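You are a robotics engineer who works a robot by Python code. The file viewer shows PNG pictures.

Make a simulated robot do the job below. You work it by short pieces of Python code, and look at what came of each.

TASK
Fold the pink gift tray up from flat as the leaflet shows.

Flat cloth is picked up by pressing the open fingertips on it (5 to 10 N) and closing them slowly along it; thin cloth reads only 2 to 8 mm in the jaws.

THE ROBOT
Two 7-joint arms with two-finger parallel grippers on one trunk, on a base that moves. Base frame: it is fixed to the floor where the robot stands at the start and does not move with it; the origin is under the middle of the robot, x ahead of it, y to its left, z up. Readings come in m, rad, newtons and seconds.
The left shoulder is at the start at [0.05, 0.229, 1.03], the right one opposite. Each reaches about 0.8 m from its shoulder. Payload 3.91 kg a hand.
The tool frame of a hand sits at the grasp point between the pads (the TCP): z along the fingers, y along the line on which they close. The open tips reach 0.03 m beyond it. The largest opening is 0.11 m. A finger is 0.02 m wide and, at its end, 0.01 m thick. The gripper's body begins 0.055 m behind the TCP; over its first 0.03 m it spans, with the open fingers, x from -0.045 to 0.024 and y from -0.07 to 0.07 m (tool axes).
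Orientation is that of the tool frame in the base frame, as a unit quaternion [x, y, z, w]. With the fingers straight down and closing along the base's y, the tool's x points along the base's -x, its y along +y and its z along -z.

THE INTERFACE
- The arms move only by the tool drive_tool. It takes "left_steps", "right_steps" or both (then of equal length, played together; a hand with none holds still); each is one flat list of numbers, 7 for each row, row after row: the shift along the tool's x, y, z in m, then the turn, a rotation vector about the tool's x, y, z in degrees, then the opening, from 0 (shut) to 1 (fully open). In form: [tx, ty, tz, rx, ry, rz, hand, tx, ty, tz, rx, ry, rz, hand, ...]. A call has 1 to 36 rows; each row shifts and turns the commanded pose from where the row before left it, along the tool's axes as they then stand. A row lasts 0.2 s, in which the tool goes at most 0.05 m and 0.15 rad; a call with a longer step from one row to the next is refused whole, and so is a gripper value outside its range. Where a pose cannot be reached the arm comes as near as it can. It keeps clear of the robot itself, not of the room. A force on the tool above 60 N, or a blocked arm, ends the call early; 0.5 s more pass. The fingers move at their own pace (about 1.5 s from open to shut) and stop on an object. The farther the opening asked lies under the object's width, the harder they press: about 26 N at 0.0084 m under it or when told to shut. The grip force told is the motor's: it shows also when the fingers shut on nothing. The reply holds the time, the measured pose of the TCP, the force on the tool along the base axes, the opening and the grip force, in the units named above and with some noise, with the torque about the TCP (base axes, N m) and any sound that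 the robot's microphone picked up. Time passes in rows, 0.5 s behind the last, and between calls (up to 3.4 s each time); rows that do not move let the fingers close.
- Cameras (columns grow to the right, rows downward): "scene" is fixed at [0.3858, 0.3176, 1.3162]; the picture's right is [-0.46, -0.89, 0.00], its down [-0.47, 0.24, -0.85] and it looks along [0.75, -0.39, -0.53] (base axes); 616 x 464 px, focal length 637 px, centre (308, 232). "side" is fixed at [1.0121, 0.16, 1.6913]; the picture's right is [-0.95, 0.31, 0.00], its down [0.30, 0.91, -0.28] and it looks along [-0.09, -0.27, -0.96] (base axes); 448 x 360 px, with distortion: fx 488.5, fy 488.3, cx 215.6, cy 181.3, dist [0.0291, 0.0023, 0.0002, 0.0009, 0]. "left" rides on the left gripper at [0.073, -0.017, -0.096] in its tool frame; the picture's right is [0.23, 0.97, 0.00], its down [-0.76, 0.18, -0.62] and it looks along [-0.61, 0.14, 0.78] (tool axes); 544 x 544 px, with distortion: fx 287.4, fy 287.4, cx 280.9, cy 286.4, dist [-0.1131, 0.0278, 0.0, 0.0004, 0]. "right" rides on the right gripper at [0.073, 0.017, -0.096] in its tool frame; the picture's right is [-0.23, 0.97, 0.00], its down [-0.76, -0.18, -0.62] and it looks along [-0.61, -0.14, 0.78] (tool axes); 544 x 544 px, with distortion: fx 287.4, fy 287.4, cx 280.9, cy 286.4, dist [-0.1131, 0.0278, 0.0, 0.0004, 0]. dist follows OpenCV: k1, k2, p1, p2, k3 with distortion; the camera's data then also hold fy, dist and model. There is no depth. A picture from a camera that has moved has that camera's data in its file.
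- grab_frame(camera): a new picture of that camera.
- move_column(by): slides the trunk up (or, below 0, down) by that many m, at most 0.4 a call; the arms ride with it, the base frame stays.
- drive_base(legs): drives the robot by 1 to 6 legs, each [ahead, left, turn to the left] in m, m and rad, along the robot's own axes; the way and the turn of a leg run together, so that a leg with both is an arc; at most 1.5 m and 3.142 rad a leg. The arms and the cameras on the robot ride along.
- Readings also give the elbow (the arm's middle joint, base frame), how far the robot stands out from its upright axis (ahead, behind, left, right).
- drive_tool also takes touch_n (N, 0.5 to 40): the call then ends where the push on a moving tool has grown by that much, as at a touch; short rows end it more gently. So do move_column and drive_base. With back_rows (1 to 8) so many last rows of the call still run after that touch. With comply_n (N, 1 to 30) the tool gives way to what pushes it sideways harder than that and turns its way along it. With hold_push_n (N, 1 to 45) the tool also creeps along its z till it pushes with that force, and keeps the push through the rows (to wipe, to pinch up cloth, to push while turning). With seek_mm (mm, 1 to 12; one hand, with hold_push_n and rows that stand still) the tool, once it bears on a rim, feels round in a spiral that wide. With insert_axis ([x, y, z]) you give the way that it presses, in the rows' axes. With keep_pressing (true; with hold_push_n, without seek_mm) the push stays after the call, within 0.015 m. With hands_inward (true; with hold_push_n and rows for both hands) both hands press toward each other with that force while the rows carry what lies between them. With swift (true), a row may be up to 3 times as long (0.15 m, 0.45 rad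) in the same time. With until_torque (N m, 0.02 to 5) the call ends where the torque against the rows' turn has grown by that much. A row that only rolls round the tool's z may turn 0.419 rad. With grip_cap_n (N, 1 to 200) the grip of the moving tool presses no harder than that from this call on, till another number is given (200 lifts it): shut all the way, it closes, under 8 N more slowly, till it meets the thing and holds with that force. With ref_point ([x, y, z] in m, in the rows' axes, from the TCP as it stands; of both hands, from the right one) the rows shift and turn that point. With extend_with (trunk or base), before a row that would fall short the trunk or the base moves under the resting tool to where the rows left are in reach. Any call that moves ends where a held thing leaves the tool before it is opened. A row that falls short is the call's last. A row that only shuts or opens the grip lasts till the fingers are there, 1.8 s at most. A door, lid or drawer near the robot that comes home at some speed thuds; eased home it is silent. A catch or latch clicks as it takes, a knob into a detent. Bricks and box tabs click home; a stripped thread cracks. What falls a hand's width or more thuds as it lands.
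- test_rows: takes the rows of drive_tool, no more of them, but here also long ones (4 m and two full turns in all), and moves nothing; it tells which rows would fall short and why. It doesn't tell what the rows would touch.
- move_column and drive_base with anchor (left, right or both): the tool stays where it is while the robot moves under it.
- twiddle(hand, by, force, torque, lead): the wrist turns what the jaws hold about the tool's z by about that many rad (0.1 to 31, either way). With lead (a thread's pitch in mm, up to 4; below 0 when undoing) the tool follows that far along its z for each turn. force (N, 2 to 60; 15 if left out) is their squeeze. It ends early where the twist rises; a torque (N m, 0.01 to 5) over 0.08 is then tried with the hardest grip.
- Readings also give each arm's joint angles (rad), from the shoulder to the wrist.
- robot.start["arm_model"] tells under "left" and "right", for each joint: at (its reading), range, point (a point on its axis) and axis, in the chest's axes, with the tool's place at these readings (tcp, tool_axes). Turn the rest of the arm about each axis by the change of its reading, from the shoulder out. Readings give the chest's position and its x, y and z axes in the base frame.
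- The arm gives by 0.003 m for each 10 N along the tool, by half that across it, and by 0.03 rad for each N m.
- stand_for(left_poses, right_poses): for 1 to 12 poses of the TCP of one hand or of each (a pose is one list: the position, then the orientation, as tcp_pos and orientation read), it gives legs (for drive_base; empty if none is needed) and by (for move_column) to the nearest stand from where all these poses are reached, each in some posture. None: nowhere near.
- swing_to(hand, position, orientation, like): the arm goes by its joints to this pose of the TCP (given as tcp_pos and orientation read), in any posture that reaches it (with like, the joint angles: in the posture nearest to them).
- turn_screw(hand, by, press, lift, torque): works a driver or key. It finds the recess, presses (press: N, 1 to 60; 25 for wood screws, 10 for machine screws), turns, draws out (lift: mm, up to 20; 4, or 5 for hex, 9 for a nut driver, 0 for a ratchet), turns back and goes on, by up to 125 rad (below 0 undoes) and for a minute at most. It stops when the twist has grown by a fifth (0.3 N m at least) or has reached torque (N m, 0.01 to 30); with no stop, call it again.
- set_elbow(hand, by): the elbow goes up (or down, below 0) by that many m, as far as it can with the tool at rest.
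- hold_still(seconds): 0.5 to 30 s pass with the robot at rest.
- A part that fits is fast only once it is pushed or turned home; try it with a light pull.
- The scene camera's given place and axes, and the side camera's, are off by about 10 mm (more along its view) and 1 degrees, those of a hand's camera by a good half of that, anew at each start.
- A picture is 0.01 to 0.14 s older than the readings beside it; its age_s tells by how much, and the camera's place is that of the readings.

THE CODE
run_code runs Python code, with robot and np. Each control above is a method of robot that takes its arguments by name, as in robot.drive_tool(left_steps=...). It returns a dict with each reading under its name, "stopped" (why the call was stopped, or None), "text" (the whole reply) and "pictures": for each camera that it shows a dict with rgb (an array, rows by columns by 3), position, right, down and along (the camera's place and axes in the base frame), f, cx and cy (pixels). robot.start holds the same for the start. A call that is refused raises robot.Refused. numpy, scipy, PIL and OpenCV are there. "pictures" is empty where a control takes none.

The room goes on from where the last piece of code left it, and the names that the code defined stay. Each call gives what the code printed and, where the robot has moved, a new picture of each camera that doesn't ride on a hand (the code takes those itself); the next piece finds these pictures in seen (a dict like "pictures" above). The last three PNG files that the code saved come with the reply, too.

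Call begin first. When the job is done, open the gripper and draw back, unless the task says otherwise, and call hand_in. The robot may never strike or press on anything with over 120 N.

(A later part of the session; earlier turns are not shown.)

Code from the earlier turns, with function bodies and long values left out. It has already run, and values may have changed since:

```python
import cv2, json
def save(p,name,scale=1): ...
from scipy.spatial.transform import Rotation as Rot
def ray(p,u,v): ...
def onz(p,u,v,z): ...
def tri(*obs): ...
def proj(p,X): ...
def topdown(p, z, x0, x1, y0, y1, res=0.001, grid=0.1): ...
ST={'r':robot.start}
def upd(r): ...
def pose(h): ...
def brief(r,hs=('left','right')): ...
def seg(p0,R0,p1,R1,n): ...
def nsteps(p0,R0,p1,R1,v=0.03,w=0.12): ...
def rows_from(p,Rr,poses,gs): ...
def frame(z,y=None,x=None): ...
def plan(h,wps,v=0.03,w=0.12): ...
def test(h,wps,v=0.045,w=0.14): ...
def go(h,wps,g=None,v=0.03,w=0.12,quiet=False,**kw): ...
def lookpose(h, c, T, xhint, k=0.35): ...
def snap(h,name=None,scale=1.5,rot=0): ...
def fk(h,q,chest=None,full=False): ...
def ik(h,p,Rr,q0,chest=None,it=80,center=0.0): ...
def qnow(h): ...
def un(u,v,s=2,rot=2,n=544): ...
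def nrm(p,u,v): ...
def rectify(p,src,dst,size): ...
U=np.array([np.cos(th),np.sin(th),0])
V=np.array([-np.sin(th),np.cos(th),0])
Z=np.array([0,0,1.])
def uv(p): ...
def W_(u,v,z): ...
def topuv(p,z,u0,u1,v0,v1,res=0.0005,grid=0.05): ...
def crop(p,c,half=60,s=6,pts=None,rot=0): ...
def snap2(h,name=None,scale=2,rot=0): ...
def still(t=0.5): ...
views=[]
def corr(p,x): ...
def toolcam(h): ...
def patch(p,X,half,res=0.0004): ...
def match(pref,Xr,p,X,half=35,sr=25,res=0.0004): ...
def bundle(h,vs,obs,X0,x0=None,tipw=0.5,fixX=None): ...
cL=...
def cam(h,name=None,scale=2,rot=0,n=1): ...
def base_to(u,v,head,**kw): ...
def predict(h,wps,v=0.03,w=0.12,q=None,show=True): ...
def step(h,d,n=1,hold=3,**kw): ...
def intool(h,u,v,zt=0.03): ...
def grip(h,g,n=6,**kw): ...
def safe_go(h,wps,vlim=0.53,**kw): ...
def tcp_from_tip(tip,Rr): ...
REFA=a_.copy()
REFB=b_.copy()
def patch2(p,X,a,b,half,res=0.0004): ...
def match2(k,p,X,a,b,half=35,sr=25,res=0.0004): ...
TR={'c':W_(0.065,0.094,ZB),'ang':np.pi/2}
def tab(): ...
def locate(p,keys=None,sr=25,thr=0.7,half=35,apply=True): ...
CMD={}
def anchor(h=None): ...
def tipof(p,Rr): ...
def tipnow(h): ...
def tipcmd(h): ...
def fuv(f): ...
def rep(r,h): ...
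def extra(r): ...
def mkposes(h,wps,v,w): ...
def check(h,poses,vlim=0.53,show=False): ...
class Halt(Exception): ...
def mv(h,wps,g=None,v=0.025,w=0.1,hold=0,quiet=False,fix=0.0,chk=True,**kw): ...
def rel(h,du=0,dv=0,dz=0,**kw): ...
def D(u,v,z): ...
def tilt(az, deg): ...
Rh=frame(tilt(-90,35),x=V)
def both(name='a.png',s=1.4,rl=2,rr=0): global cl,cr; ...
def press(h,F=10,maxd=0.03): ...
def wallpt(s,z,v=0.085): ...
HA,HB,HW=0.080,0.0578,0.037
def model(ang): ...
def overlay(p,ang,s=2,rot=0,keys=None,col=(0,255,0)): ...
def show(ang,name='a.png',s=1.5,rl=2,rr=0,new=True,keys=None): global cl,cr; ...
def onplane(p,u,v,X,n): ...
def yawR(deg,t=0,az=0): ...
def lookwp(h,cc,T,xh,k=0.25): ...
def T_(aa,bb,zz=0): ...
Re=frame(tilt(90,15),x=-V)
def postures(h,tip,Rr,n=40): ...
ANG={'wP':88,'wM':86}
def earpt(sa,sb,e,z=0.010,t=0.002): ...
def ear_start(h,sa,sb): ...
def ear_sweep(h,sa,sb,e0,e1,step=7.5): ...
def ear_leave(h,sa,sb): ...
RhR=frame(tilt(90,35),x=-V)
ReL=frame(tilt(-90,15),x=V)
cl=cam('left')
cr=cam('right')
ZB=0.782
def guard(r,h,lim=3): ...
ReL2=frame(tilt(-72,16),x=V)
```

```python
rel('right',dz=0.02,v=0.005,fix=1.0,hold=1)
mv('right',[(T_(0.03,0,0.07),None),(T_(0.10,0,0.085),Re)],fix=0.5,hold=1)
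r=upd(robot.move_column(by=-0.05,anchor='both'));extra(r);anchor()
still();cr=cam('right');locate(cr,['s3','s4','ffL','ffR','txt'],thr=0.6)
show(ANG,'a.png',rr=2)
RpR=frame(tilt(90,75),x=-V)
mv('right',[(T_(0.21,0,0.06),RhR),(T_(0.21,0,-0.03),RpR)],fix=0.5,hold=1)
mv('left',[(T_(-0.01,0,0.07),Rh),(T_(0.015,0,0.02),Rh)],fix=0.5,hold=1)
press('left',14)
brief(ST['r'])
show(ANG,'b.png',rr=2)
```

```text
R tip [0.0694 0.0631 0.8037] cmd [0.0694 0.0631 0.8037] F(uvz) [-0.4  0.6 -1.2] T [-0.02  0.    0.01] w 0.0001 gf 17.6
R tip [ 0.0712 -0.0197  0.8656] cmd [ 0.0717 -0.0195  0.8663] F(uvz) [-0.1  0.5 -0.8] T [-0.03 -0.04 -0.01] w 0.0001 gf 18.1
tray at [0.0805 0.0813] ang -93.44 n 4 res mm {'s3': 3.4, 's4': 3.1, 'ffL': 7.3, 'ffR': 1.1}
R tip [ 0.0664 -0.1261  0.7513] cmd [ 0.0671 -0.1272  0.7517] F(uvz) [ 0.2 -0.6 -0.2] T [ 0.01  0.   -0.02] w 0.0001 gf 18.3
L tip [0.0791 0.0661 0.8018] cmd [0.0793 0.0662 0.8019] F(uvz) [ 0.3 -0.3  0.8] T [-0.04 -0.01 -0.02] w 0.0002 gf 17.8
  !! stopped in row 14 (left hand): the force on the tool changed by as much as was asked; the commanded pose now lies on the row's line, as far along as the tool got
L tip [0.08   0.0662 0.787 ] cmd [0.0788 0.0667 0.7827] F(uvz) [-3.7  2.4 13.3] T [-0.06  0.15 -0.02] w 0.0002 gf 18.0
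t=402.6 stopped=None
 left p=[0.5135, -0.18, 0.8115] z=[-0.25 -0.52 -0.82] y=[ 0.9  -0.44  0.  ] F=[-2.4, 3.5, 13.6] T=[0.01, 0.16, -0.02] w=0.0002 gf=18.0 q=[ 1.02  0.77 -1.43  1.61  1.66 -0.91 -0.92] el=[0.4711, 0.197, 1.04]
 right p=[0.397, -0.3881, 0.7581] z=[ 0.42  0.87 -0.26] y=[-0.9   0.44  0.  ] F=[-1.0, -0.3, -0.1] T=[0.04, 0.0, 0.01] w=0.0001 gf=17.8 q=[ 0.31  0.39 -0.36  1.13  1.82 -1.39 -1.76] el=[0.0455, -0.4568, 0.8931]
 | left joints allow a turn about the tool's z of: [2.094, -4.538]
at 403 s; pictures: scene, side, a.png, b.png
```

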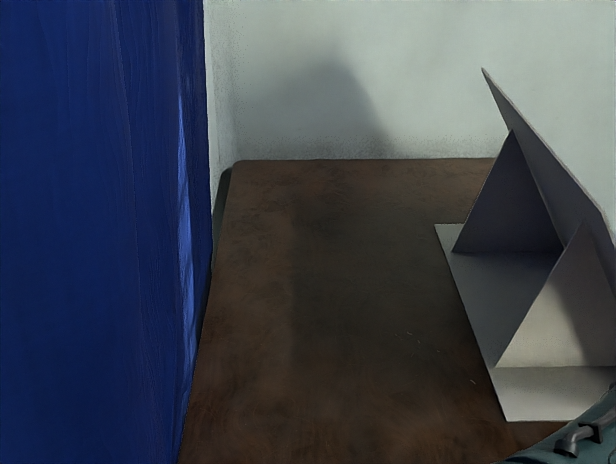

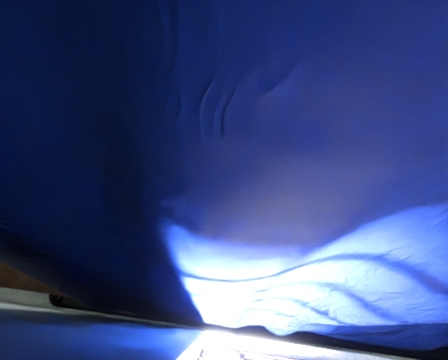

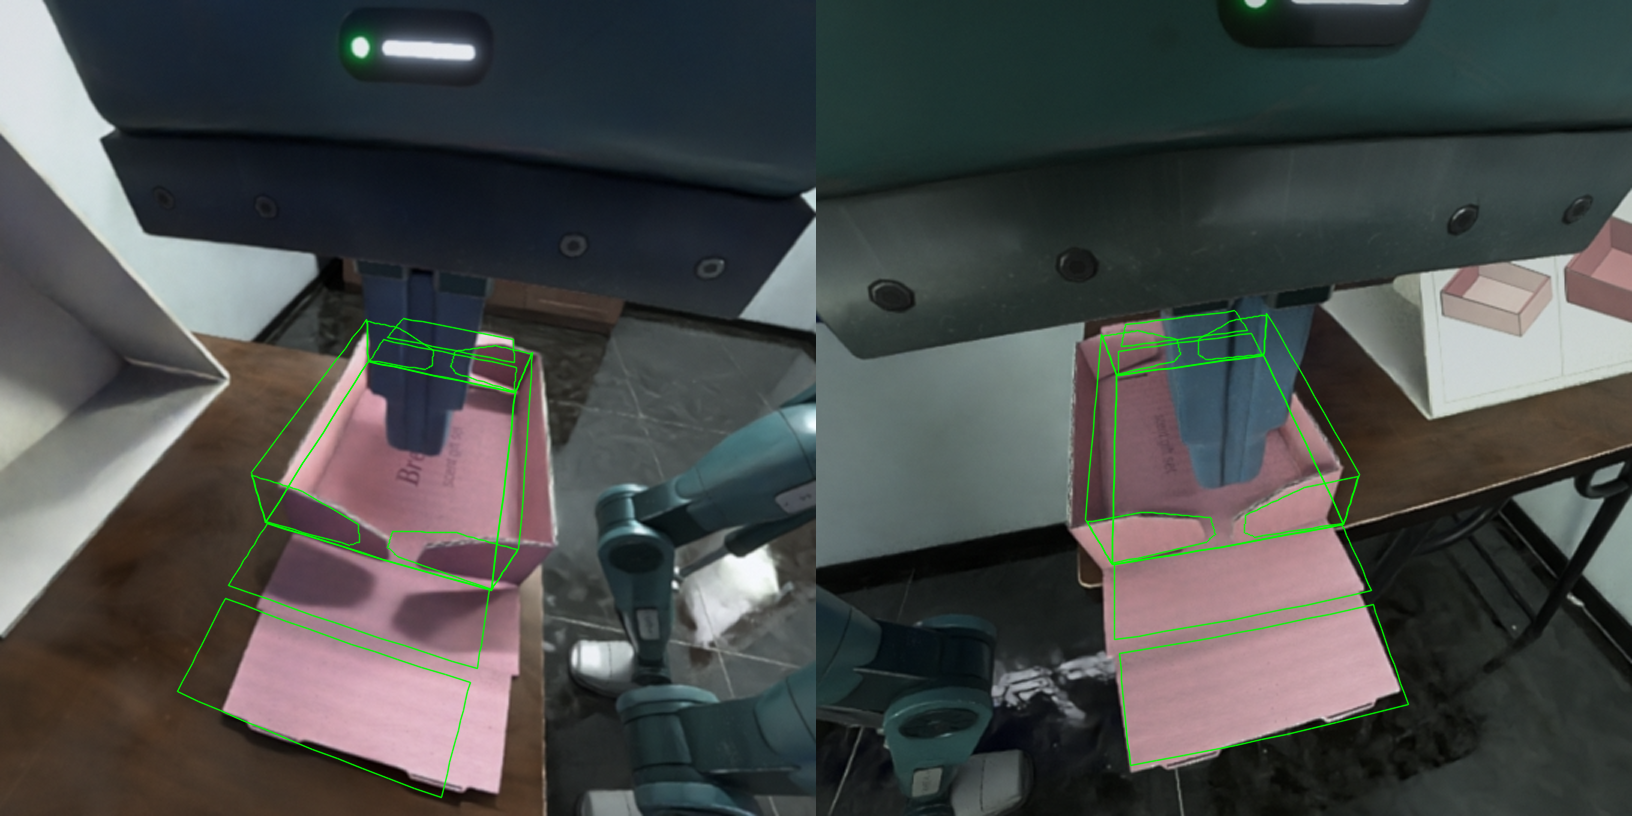

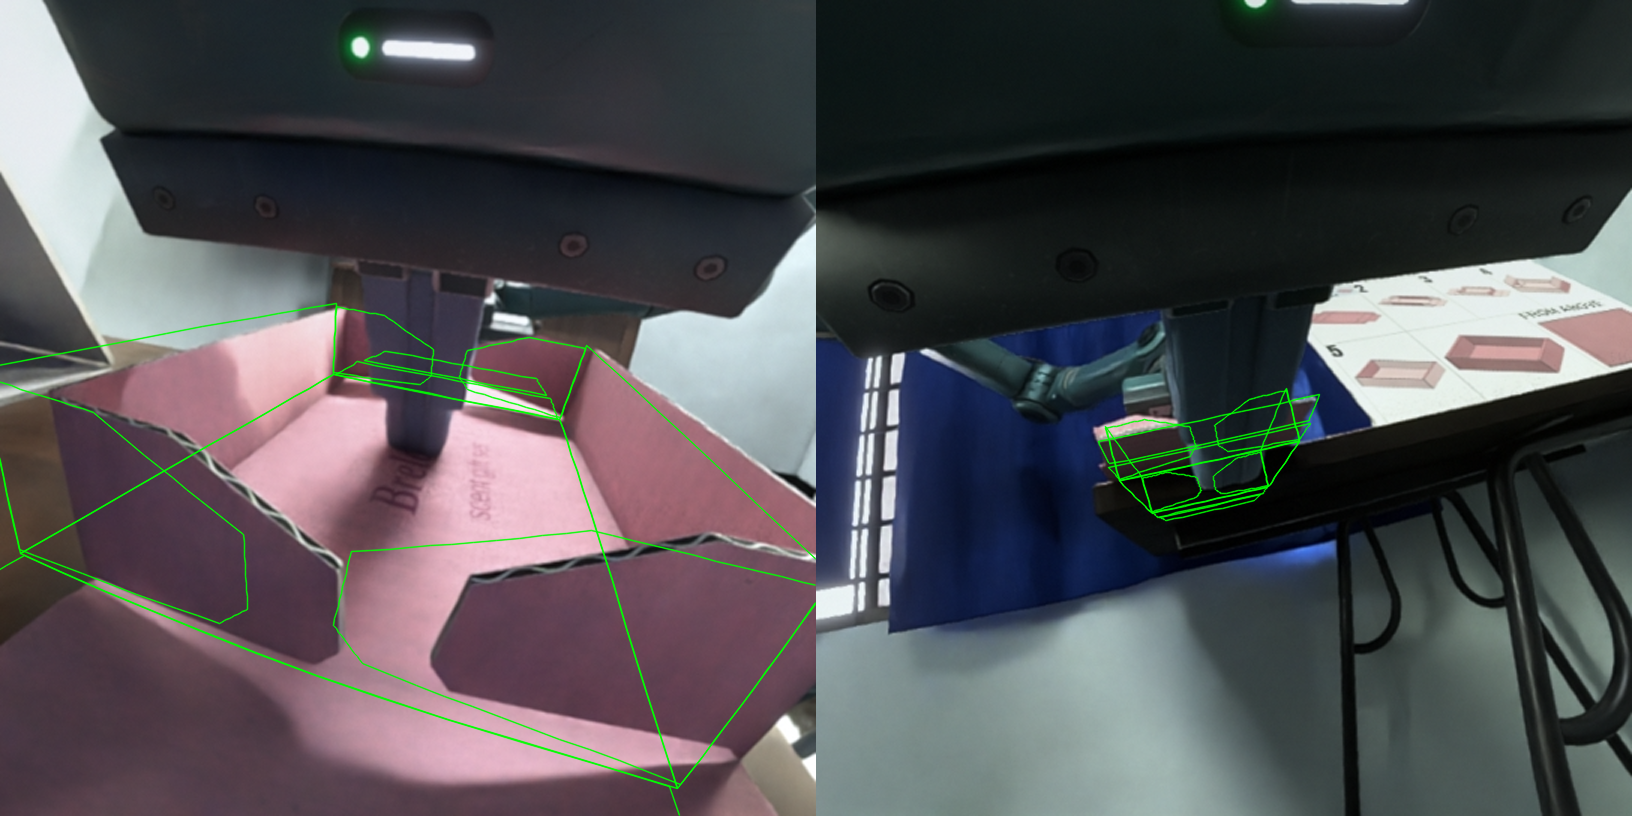

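```python
TR['c']=W_(0.0703,0.0825,ZB);TR['ang']=np.radians(-89.5)
def E_(sa,s,z,b=0): return T_(sa*(HA-s),b,z)
def raise_end(h,sa):
    mv(h,[(E_(sa,-0.024,-0.030),None)],v=0.012,hold=2,fix=0.5)
    for pts_ in ([(-0.024,-0.010),(-0.024,-0.002)],[(-0.021,0.008),(-0.015,0.014)],[(-0.009,0.018)]):
        r=mv(h,[(E_(sa,s_,z_),None) for s_,z_ in pts_],v=0.003,hold=3);guard(r,h,7)
raise_end('right',1);rep(ST['r'],'left')
show(dict(ANG,F=80),'a.png',rr=2)
```

```text
R tip [ 0.069  -0.0214  0.7505] cmd [ 0.0701 -0.0215  0.7512] F(uvz) [ 0.1  0.1 -0.3] T [ 0.01  0.   -0.01] w 0.0001 gf 18.2
R tip [ 0.0725 -0.023   0.778 ] cmd [ 0.0712 -0.0215  0.78  ] F(uvz) [-0.2 -1.2 -2.5] T [-0.08  0.01  0.01] w 0.0001 gf 17.8
R tip [ 0.0715 -0.0127  0.7962] cmd [ 0.0711 -0.0125  0.796 ] F(uvz) [-0.6 -1.1 -1.4] T [-0.03 -0.01  0.03] w 0.0001 gf 18.1
R tip [ 0.0713 -0.0078  0.8002] cmd [ 0.0711 -0.0065  0.8   ] F(uvz) [-0.  -0.9 -0.9] T [-0.03  0.03  0.01] w 0.0001 gf 17.9
L tip [0.0802 0.066  0.787 ] cmd [0.0788 0.0667 0.7827] F(uvz) [-2.9  2.5 13. ] T [-0.06  0.09 -0.07] w 0.0002 gf 17.7
at 412 s; pictures: scene, side, a.png
```

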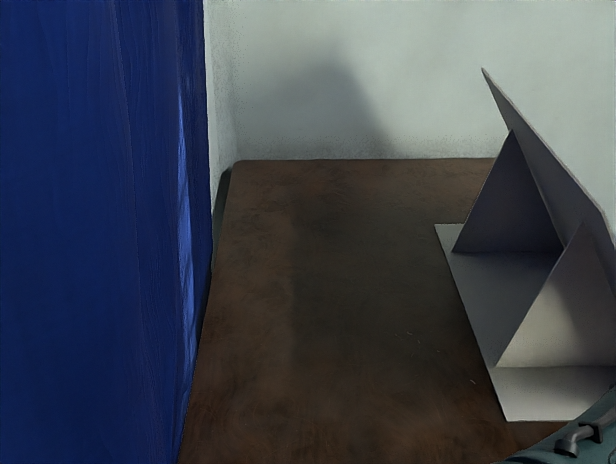

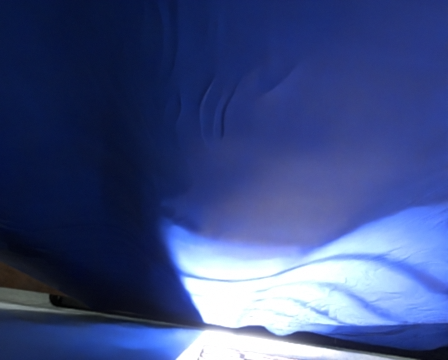

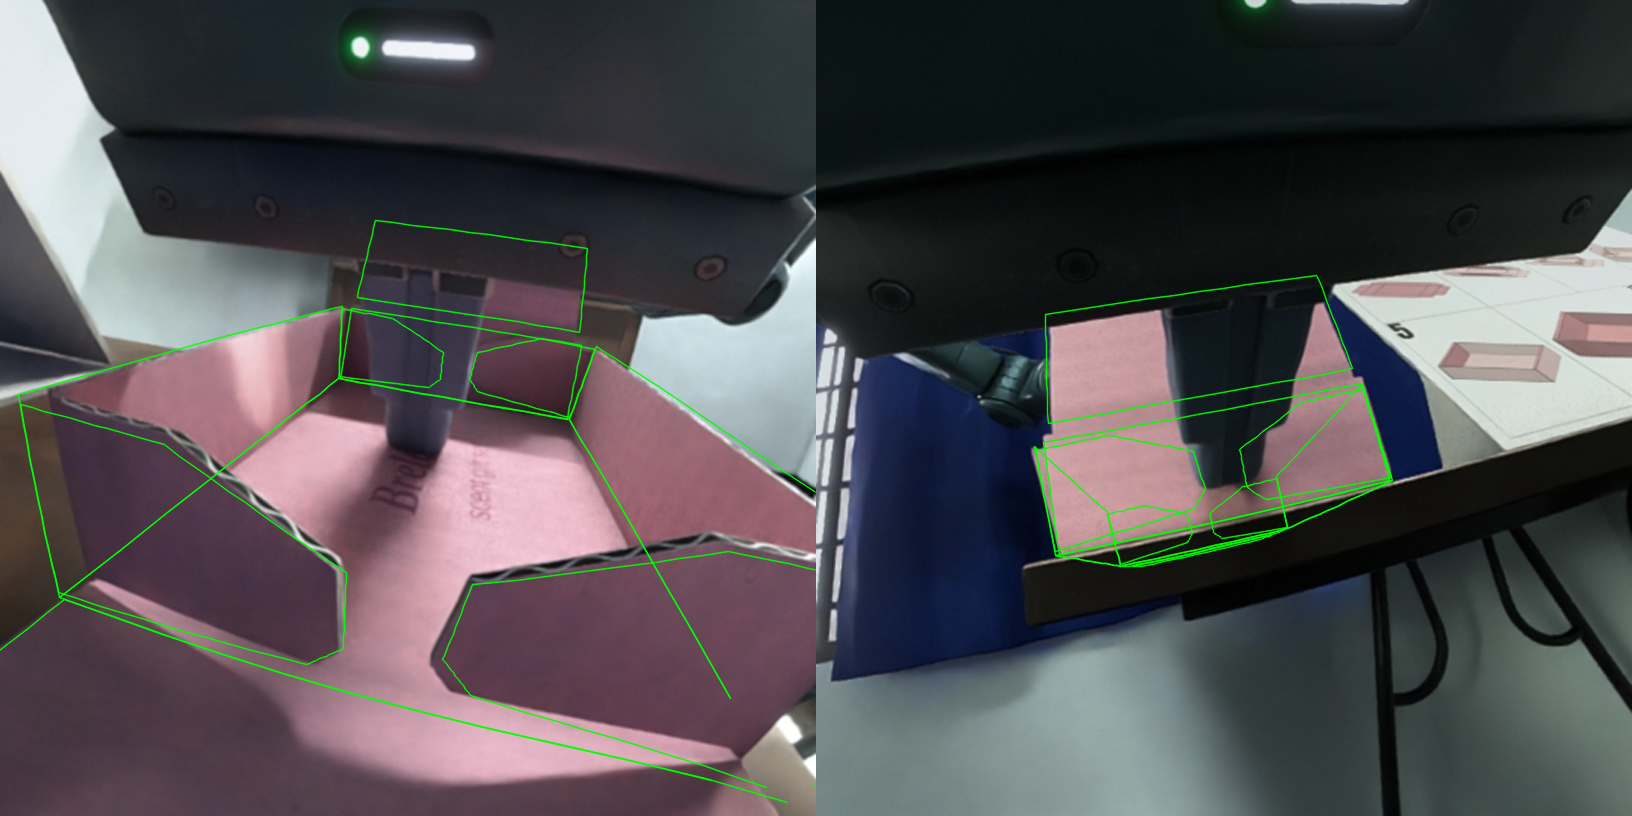

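```python
def push_home(h,sa,s0=-0.007,s1=0.004,lim=4.5):
    c,a,b=tab()
    for s_ in np.arange(s0,s1+1e-6,0.0015):
        r=mv(h,[(E_(sa,s_,0.019),None)],v=0.002,hold=4)
        if np.array(r[h+'_mean force'])@a*sa>lim:break
push_home('right',1);rep(ST['r'],'left')
show(dict(ANG,F=92),'a.png',rr=2)
```

```text
R tip [ 0.0721 -0.0061  0.8009] cmd [ 0.0711 -0.0045  0.801 ] F(uvz) [-0.7 -1.2 -0.6] T [-0.02  0.01 -0.02] w 0.0001 gf 17.7
R tip [ 0.0722 -0.0054  0.8006] cmd [ 0.071 -0.003  0.801] F(uvz) [-0.3 -1.4 -0.9] T [0.02 0.02 0.01] w 0.0001 gf 18.2
R tip [ 0.0721 -0.0049  0.8006] cmd [ 0.071  -0.0015  0.801 ] F(uvz) [ 0.5 -3.3  0.6] T [ 0.03 -0.01 -0.03] w 0.0001 gf 17.9
R tip [ 0.0721 -0.0034  0.8008] cmd [ 0.071 -0.     0.801] F(uvz) [ 0.6 -3.7  0.8] T [ 0.02 -0.01 -0.06] w 0.0001 gf 17.7
R tip [ 0.0725 -0.002   0.8017] cmd [0.071  0.0015 0.801 ] F(uvz) [ 0.4 -5.9  0.8] T [ 0.05  0.01 -0.01] w 0.0001 gf 17.9
L tip [0.0804 0.066  0.787 ] cmd [0.0788 0.0667 0.7827] F(uvz) [-2.8  2.4 12.8] T [-0.06  0.08 -0.07] w 0.0002 gf 18.2
at 418 s; pictures: scene, side, a.png
```

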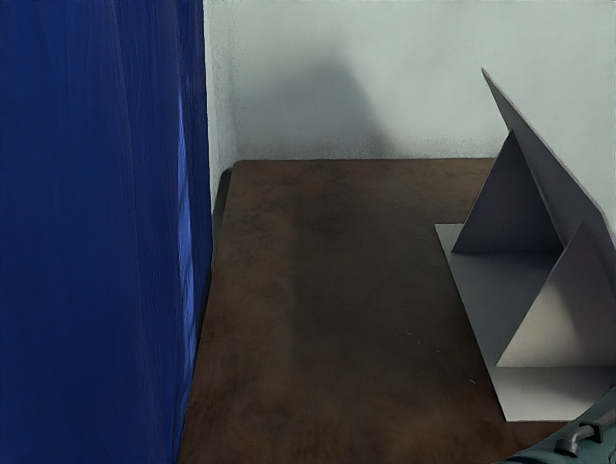

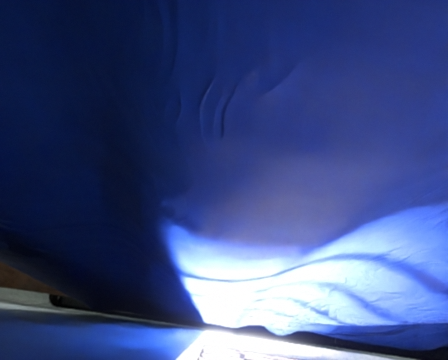

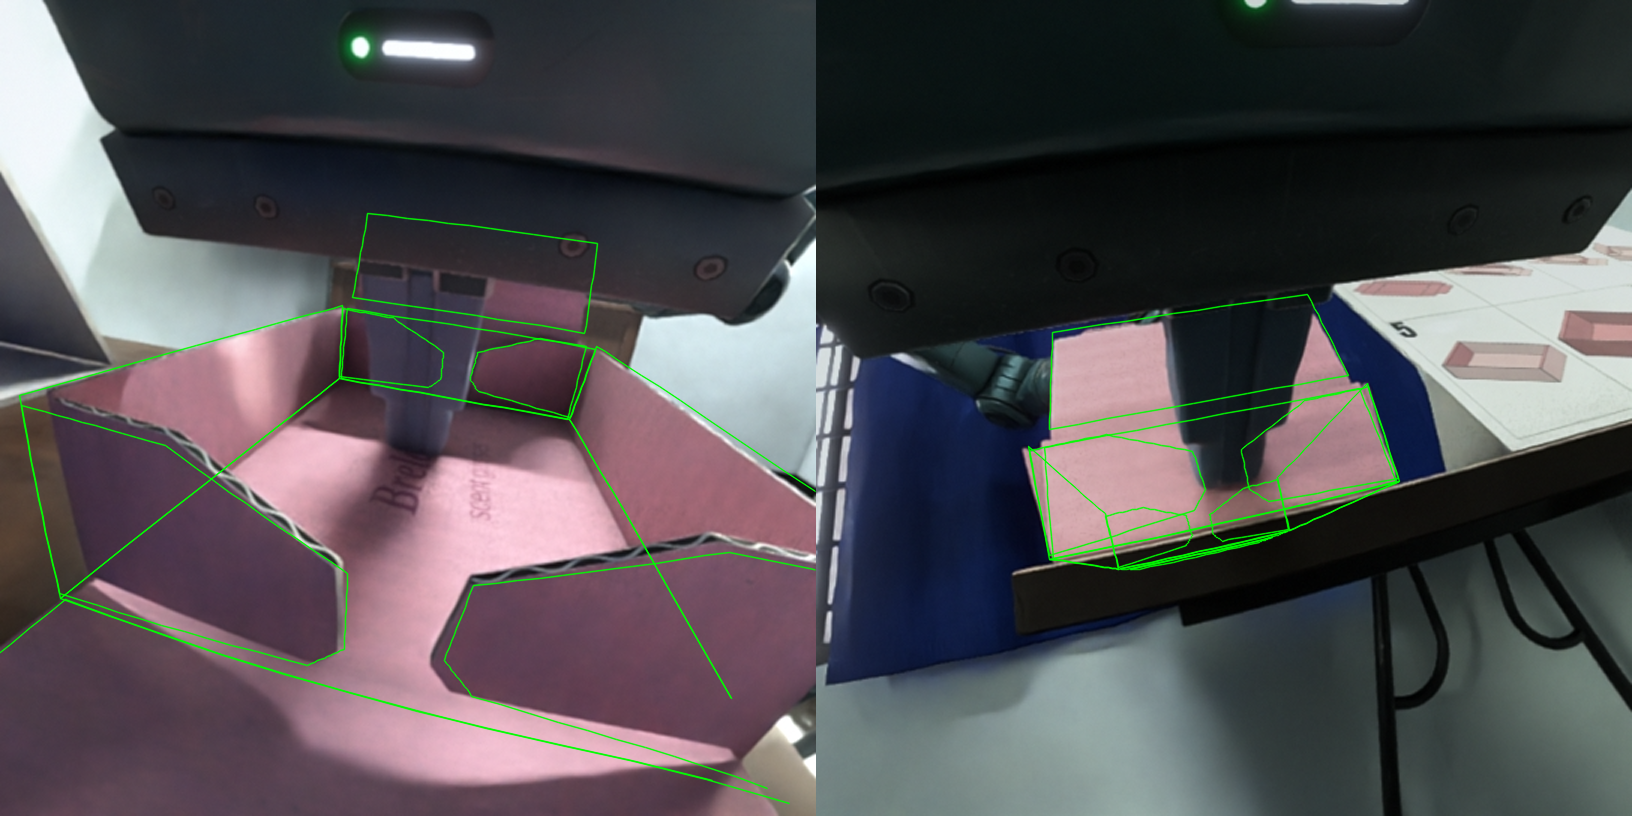

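```python
r=still(6);rep(r,'right')
mv('right',[(E_(1,-0.04,0.019),None),(E_(1,-0.10,0.03),None)],v=0.006,hold=1,fix=0.7)
wp=lookwp('right',(-0.15,-0.10,0.92),(0.07,0.05,0.83),Z,k=0.3);print(wp[0])
Rs=frame(tilt(90,55),x=-U)
wps=[((0.03,-0.12,0.85),Rs),wp]
check('right',mkposes('right',wps,0.03,0.12),show=True)
wp2=lookwp('right',(-0.16,-0.08,0.90),(0.07,0.05,0.83),-U-0.7*V+0.3*Z,k=0.3);print(wp2[0])
check('right',mkposes('right',[((0.03,-0.12,0.85),Rs),wp2],0.03,0.12),show=True)
```

```text
R tip [ 0.0726 -0.0016  0.8017] cmd [0.071  0.0015 0.801 ] F(uvz) [ 0.2 -5.5  0.9] T [ 0.04 -0.01  0.01] w 0.0001 gf 18.4
R tip [ 0.0725 -0.0976  0.8127] cmd [ 0.0723 -0.0976  0.8125] F(uvz) [-0.4  0.1  0.6] T [-0.02 -0.03  0.01] w 0.0001 gf 17.9
[-0.0455 -0.0218  0.8533]
right pred err 0.0000 elbow vmax -0.206 zmin 0.879 q [-0.73 -0.14 -0.35  2.03  1.99 -0.36  0.8 ] margins [0.42 0.26 2.09 0.49 0.87 0.7  1.61]
[-0.0458  0.0075  0.872 ]
right pred err 0.0000 elbow vmax -0.283 zmin 0.895 q [ 0.84  0.15 -1.93  2.15 -0.45 -1.98  0.17] margins [1.4  0.55 0.63 0.19 1.09 0.03 1.61]
at 428 s; pictures: scene, side
```

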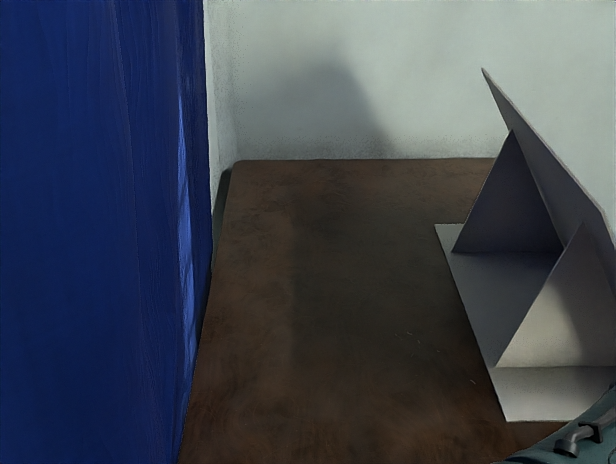

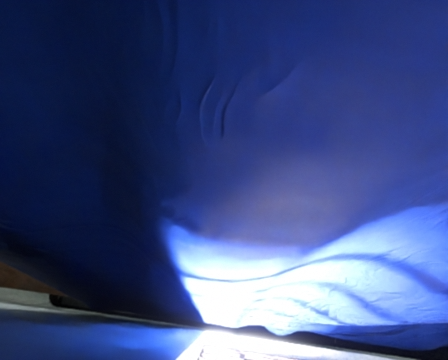

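```python
Rview=frame(tilt(35,40),x=-U)
mv('right',[((0.0,-0.13,0.86),Rs),((-0.05,-0.03,0.83),Rview)],g=1.0,fix=0.5,hold=2)
brief(ST['r'],('right',))
# rough gripper model, tool frame: (xmin,xmax,ymin,ymax,zmin,zmax)
def gboxes(h,w=0.0):
    sg=-1 if h=='left' else 1;o=w/2
    return [(-0.01,0.01,o,o+0.01,0,0.03),(-0.01,0.01,-o-0.01,-o,0,0.03),(-0.01,0.01,o,o+0.018,-0.055,0),(-0.01,0.01,-o-0.018,-o,-0.055,0),
     (-0.025,0.024,-0.06,0.06,-0.08,-0.055),(-0.045,0.024,-0.025,0.025,-0.125,-0.07),(-0.03,0.03,-0.07,0.07,-0.125,-0.08),(-0.04,0.04,-0.04,0.04,-0.24,-0.125),(0.06,0.10,sg*0.018-0.02,sg*0.018+0.02,-0.13,-0.085)]
def drawg(im,p,h,s,w=0.0,ps_=None):
    P_,R_=ps_ or pose(h)
    for bx in gboxes(h,w):
        cs=np.array([[x,y,z] for x in bx[:2] for y in bx[2:4] for z in bx[4:]])
        for i in range(8):
            for j in range(i):
                if bin(i^j).count('1')==1:
                    Q=P_+R_.apply(np.linspace(cs[i],cs[j],6));Dp=Q-p['position']
                    if ((Dp@p['along'])/np.linalg.norm(Dp,axis=1)).min()<0.55: continue
                    cv2.polylines(im,[np.round((proj(p,Q)+0.5)*s-0.5).astype(np.int32)],False,(255,255,0),1,cv2.LINE_AA)
    return im
cr=cam('right')
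im=drawg(overlay(cr,dict(ANG,F=58),2,0),cr,'left',2);save(np.ascontiguousarray(np.rot90(im,2)),'a.png')
```

```text
R tip [-0.0512 -0.0308  0.8312] cmd [-0.0506 -0.0304  0.8306] F(uvz) [-0.  -0.3  0.1] T [-0.   -0.01  0.  ] w 0.1101 gf 0.0
t=433.3 stopped=None
 right p=[0.3264, -0.2283, 0.8541] z=[ 0.64  0.1  -0.76] y=[0.39 0.81 0.43] F=[0.8, -0.4, -0.2] T=[-0.01, -0.01, 0.0] w=0.1101 gf=0.0 q=[ 0.1   0.39 -0.96  2.35  0.02 -1.44  1.21] el=[-0.008, -0.417, 0.8757]
 | right joints allow a turn about the tool's z of: [0.524, -6.109]
at 433 s; pictures: scene, side, a.png
```

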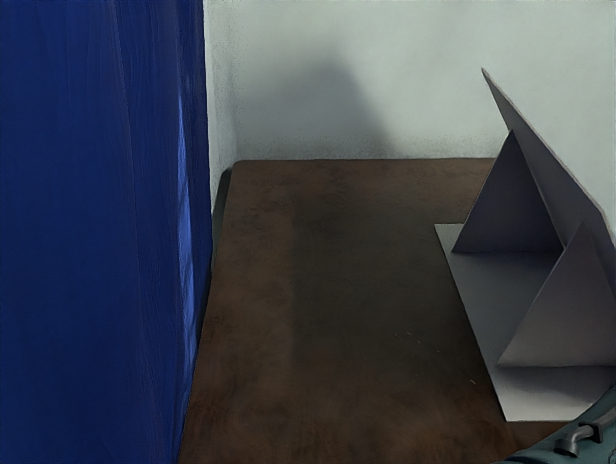

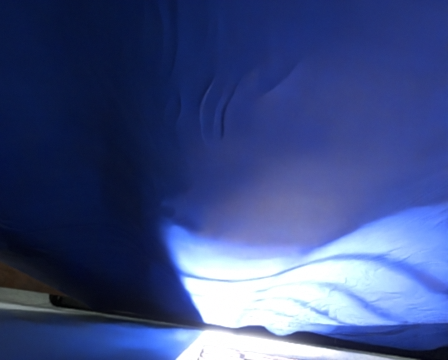

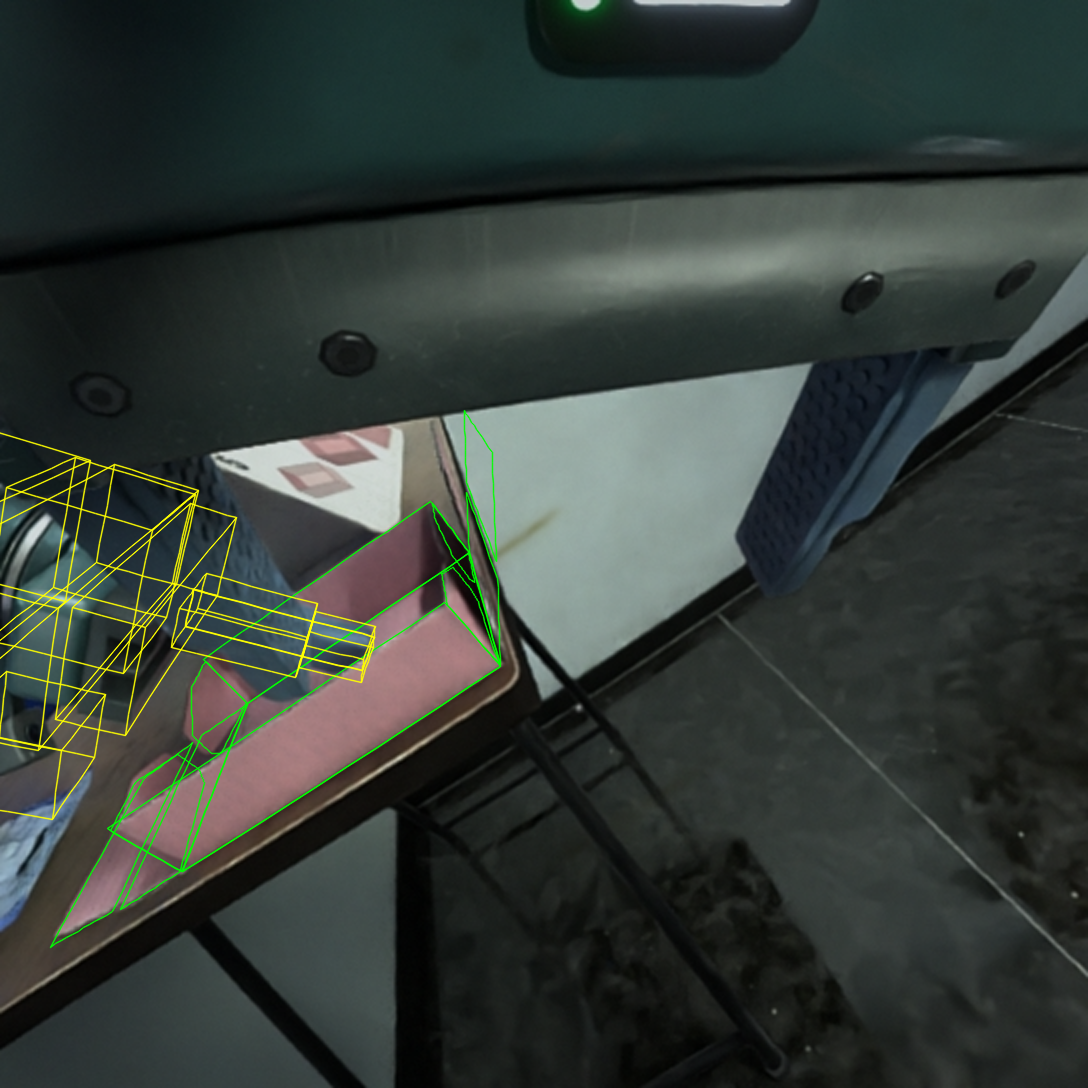

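```python
def blankmap(p,c,a,b,a0,a1,b0,b1,res=0.0001):
    A,B=np.meshgrid(np.arange(a0,a1,res),np.arange(b0,b1,res))
    P=c+A.reshape(-1,1)*a+B.reshape(-1,1)*b;w=proj(p,P).astype(np.float32)
    im=cv2.remap(p['rgb'],w[:,0].reshape(A.shape),w[:,1].reshape(A.shape),cv2.INTER_CUBIC).astype(np.float32)
    im=np.clip((im-110)*2.2+60,0,255).astype(np.uint8)
    for g in np.arange(np.ceil(a0/0.005)*0.005,a1,0.005):
        x=int((g-a0)/res);cv2.line(im,(x,0),(x,14),(0,255,0),1)
        if round(g*1000)%10==0: cv2.putText(im,'%d'%round(g*1000),(x-16,28),0,0.45,(0,255,0),1)
    return im
c0=np.array([0.9509,-0.0014,0.7789])
ims=[blankmap(corr(corr(views[i],np.zeros(6)),cL),c0,REFA,REFB,-0.17,-0.065,-0.065,0.0,0.000125) for i in (0,2,3,4)]
save(np.vstack([np.hstack(ims[:2]),np.hstack(ims[2:])]),'a.png')
```

```text
at 433 s; pictures: a.png
```

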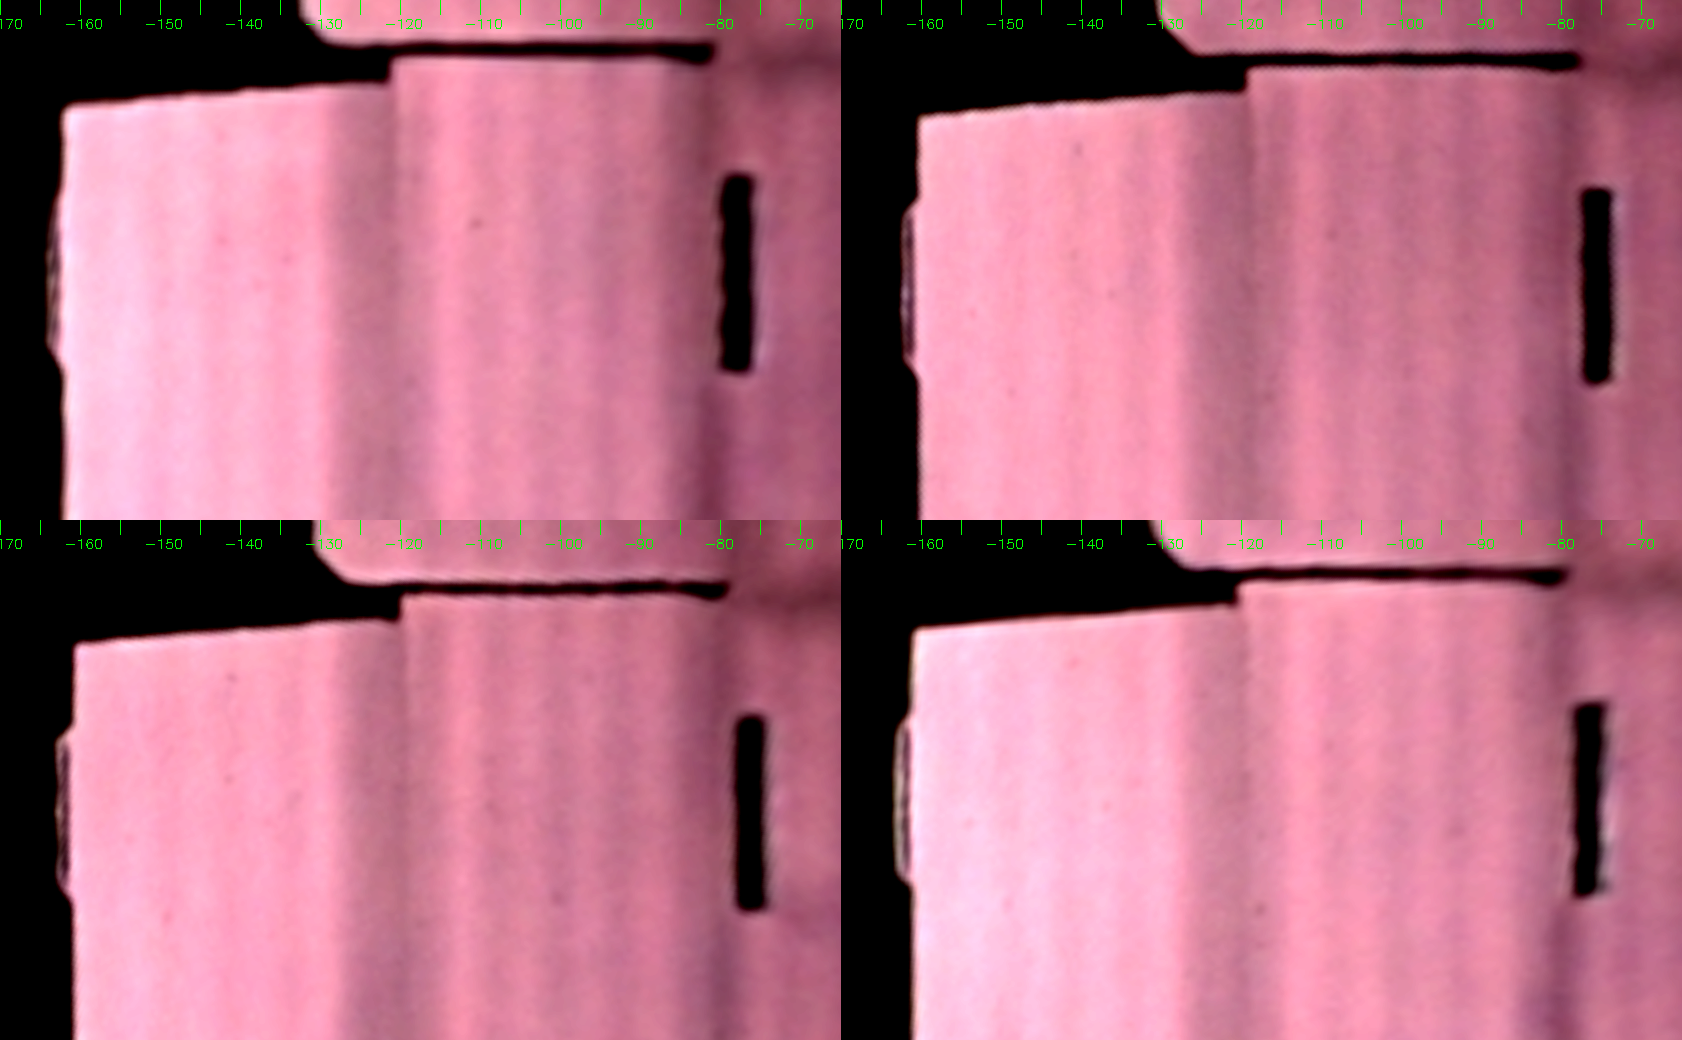

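```python
def model(ang):
    c,a,b=tab();g=lambda k:np.radians(ang.get(k,0));out={}
    out['base']=[c+sa*0.0822*a+sb*HB*b for sa,sb in((1,1),(1,-1),(-1,-1),(-1,1))]
    for sb,nb in((1,'P'),(-1,'M')):
        t=g('w'+nb);d=sb*b*np.cos(t)+Z*np.sin(t);n=-sb*b*np.sin(t)+Z*np.cos(t);o=c+sb*HB*b
        out['w'+nb]=[o+HA*a,o+HA*a+HW*d,o-HA*a+HW*d,o-HA*a]
        for sa,na in((1,'F'),(-1,'N')):
            e=g('e'+na+nb);x=sa*a*np.cos(e)+n*np.sin(e);oo=o+sa*HA*a
            out['e'+na+nb]=[oo+l*x+hh*d for l,hh in((0,0.001),(0.046,0.001),(0.0515,0.006),(0.0515,0.0195),(0.0255,0.0335),(0,0.0355))]
    for sa,na in((1,'F'),(-1,'N')):
        t=g(na);f=g('f'+na);o=c+sa*0.0822*a;dd=lambda t:sa*a*np.cos(t)+Z*np.sin(t)
        o1=o+0.038*dd(t);o2=o1+0.005*dd(t+f/2);o3=o2+0.036*dd(t+f)
        out[na]=[o+0.0572*b,o1+0.0572*b,o1-0.0572*b,o-0.0572*b]
        out['f'+na]=[o2+0.0542*b,o3+0.0513*b,o3-0.0513*b,o2-0.0542*b]
    return out
ANG['F']=69
RviewR=frame(tilt(75,35),x=-V)
mv('right',[((-0.03,-0.13,0.87),Rs),((0.03,-0.17,0.90),RviewR)],fix=0.5)
rel('left',dz=0.02,v=0.005,fix=1.0,hold=1)
c,a,b=tab()
RA=frame(-Z*np.cos(np.radians(5))+b*np.sin(np.radians(5)),x=-a)
mv('left',[(T_(0,0,0.075),None),(T_(0,-0.064,0.075),RA)],g=0.3,fix=0.5,hold=1)
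mv('left',[(T_(0,-0.0598,0.012),None)],v=0.01,hold=1,fix=0.5)
show(ANG,'a.png',rr=2)
```

```text
R tip [ 0.03   -0.1715  0.8995] cmd [ 0.03   -0.1708  0.8997] F(uvz) [-0.3 -0.4 -0.3] T [-0.01 -0.02 -0.01] w 0.1101 gf 0.0
L tip [0.0773 0.064  0.7987] cmd [0.0773 0.064  0.7987] F(uvz) [-0.2 -0.2  0. ] T [-0.    0.01  0.02] w 0.0002 gf 18.3
L tip [0.0089 0.0813 0.859 ] cmd [0.0076 0.0816 0.858 ] F(uvz) [-0.4  0.5  0.6] T [ 0.01 -0.02 -0.01] w 0.0331 gf 0.1
L tip [0.0125 0.0824 0.7941] cmd [0.0115 0.0822 0.7941] F(uvz) [ 0.3 -0.4 -0.3] T [0.06 0.02 0.  ] w 0.0331 gf 0.1
at 446 s; pictures: scene, side, a.png
```

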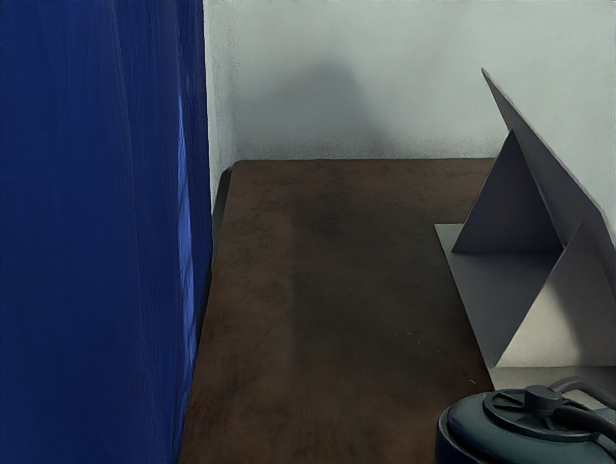

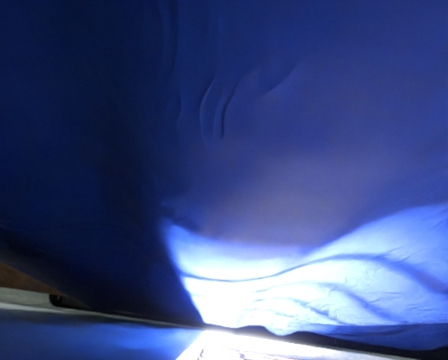

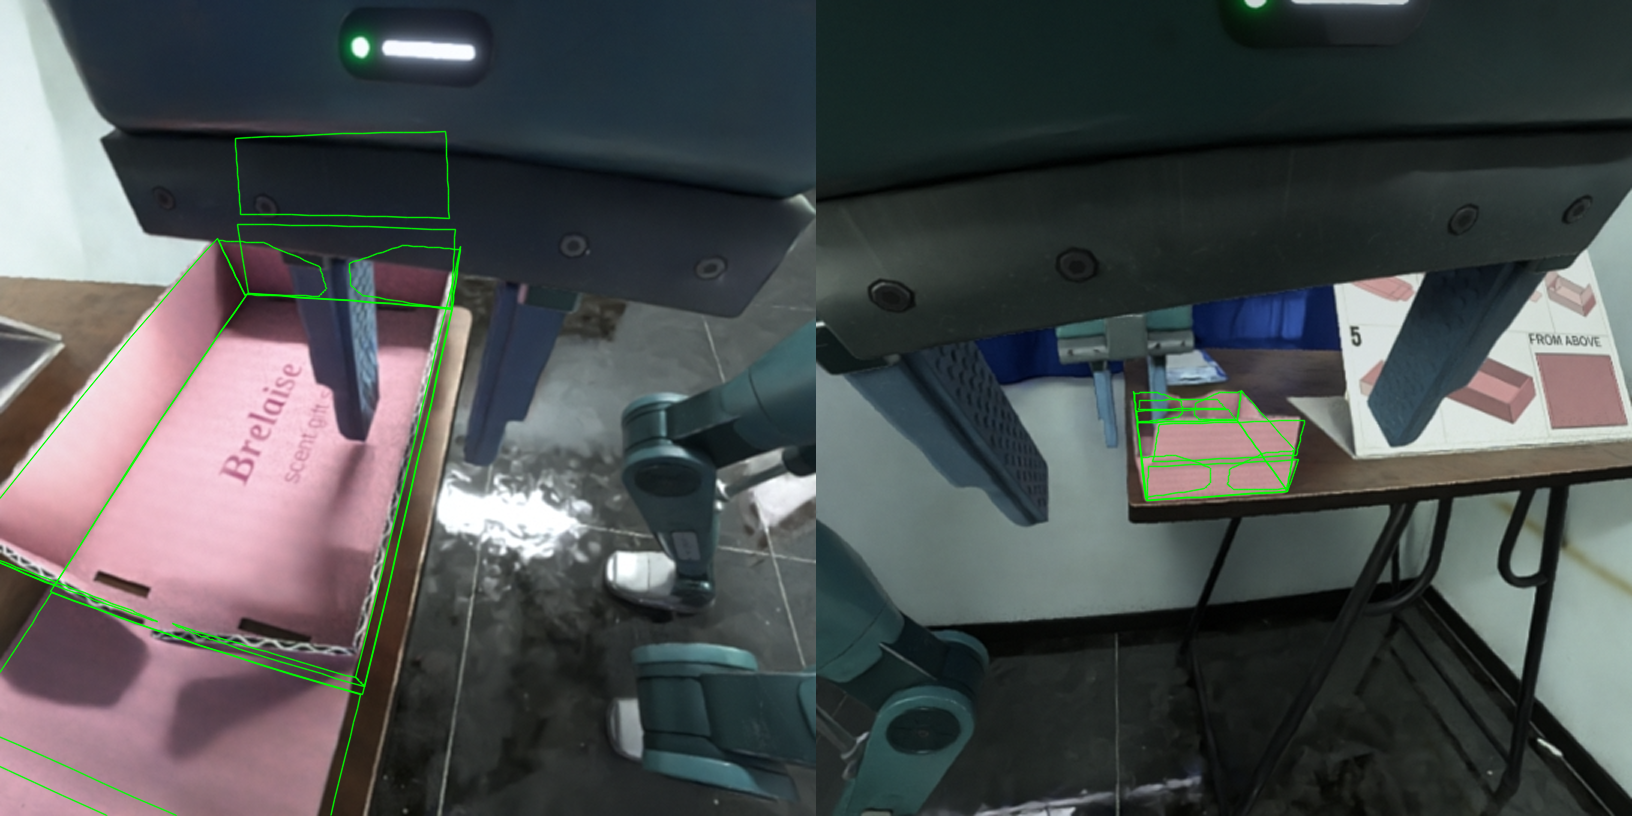

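```python
r=grip('left',0.0,n=5,grip_cap_n=15)
rel('left',dz=0.035,v=0.006)
R0=CMD['left'][1]
wps=[((0.0,0.065,0.835),None),(None,Rot.from_rotvec([0,0,np.pi/2])*R0),(None,Rot.from_rotvec([0,0,np.pi])*R0),((0.09,0.084,0.825),None),((0.1235,0.084,0.815),frame(tilt(180,2),x=-V))]
mv('left',wps,v=0.015,w=0.08,fix=0.5)
both('a.png',rr=2)
mv('left',[((0.1235,0.084,0.7945),None)],v=0.004,hold=2)
r=grip('left',0.25,n=4,grip_cap_n=200)
rel('left',du=-0.003,dz=0.06,v=0.01,quiet=True)
mv('left',[((0.06,0.085,0.89),yawR(180))],g=1.0,fix=0.5,w=0.13,hold=2)
TR['c']=W_(0.064,0.084,ZB);TR['ang']=np.pi/2
show(ANG,'b.png',rr=2)
```

```text
grip 0.001 25.9 [-0.07, 0.13, 1.18] None
L tip [0.0086 0.0846 0.8306] cmd [0.0115 0.0822 0.8291] F(uvz) [-0.6  0.8 -0.1] T [0.01 0.03 0.  ] w 0.0010 gf 25.9
L tip [0.1216 0.084  0.8166] cmd [0.1226 0.084  0.8158] F(uvz) [ 0.  -0.1 -0.7] T [ 0.03 -0.02  0.  ] w 0.0010 gf 26.0
L tip [0.1255 0.0842 0.7943] cmd [0.1235 0.084  0.7945] F(uvz) [0.5 0.2 0.3] T [0.04 0.01 0.04] w 0.0010 gf 26.1
grip 0.0282 0.2 [0.07, -0.03, -0.27] None
L tip [0.0589 0.0859 0.8908] cmd [0.0595 0.0854 0.8904] F(uvz) [ 0.  -0.1  0.4] T [0.01 0.02 0.  ] w 0.1100 gf 0.1
at 469 s; pictures: scene, side, a.png, b.png
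```

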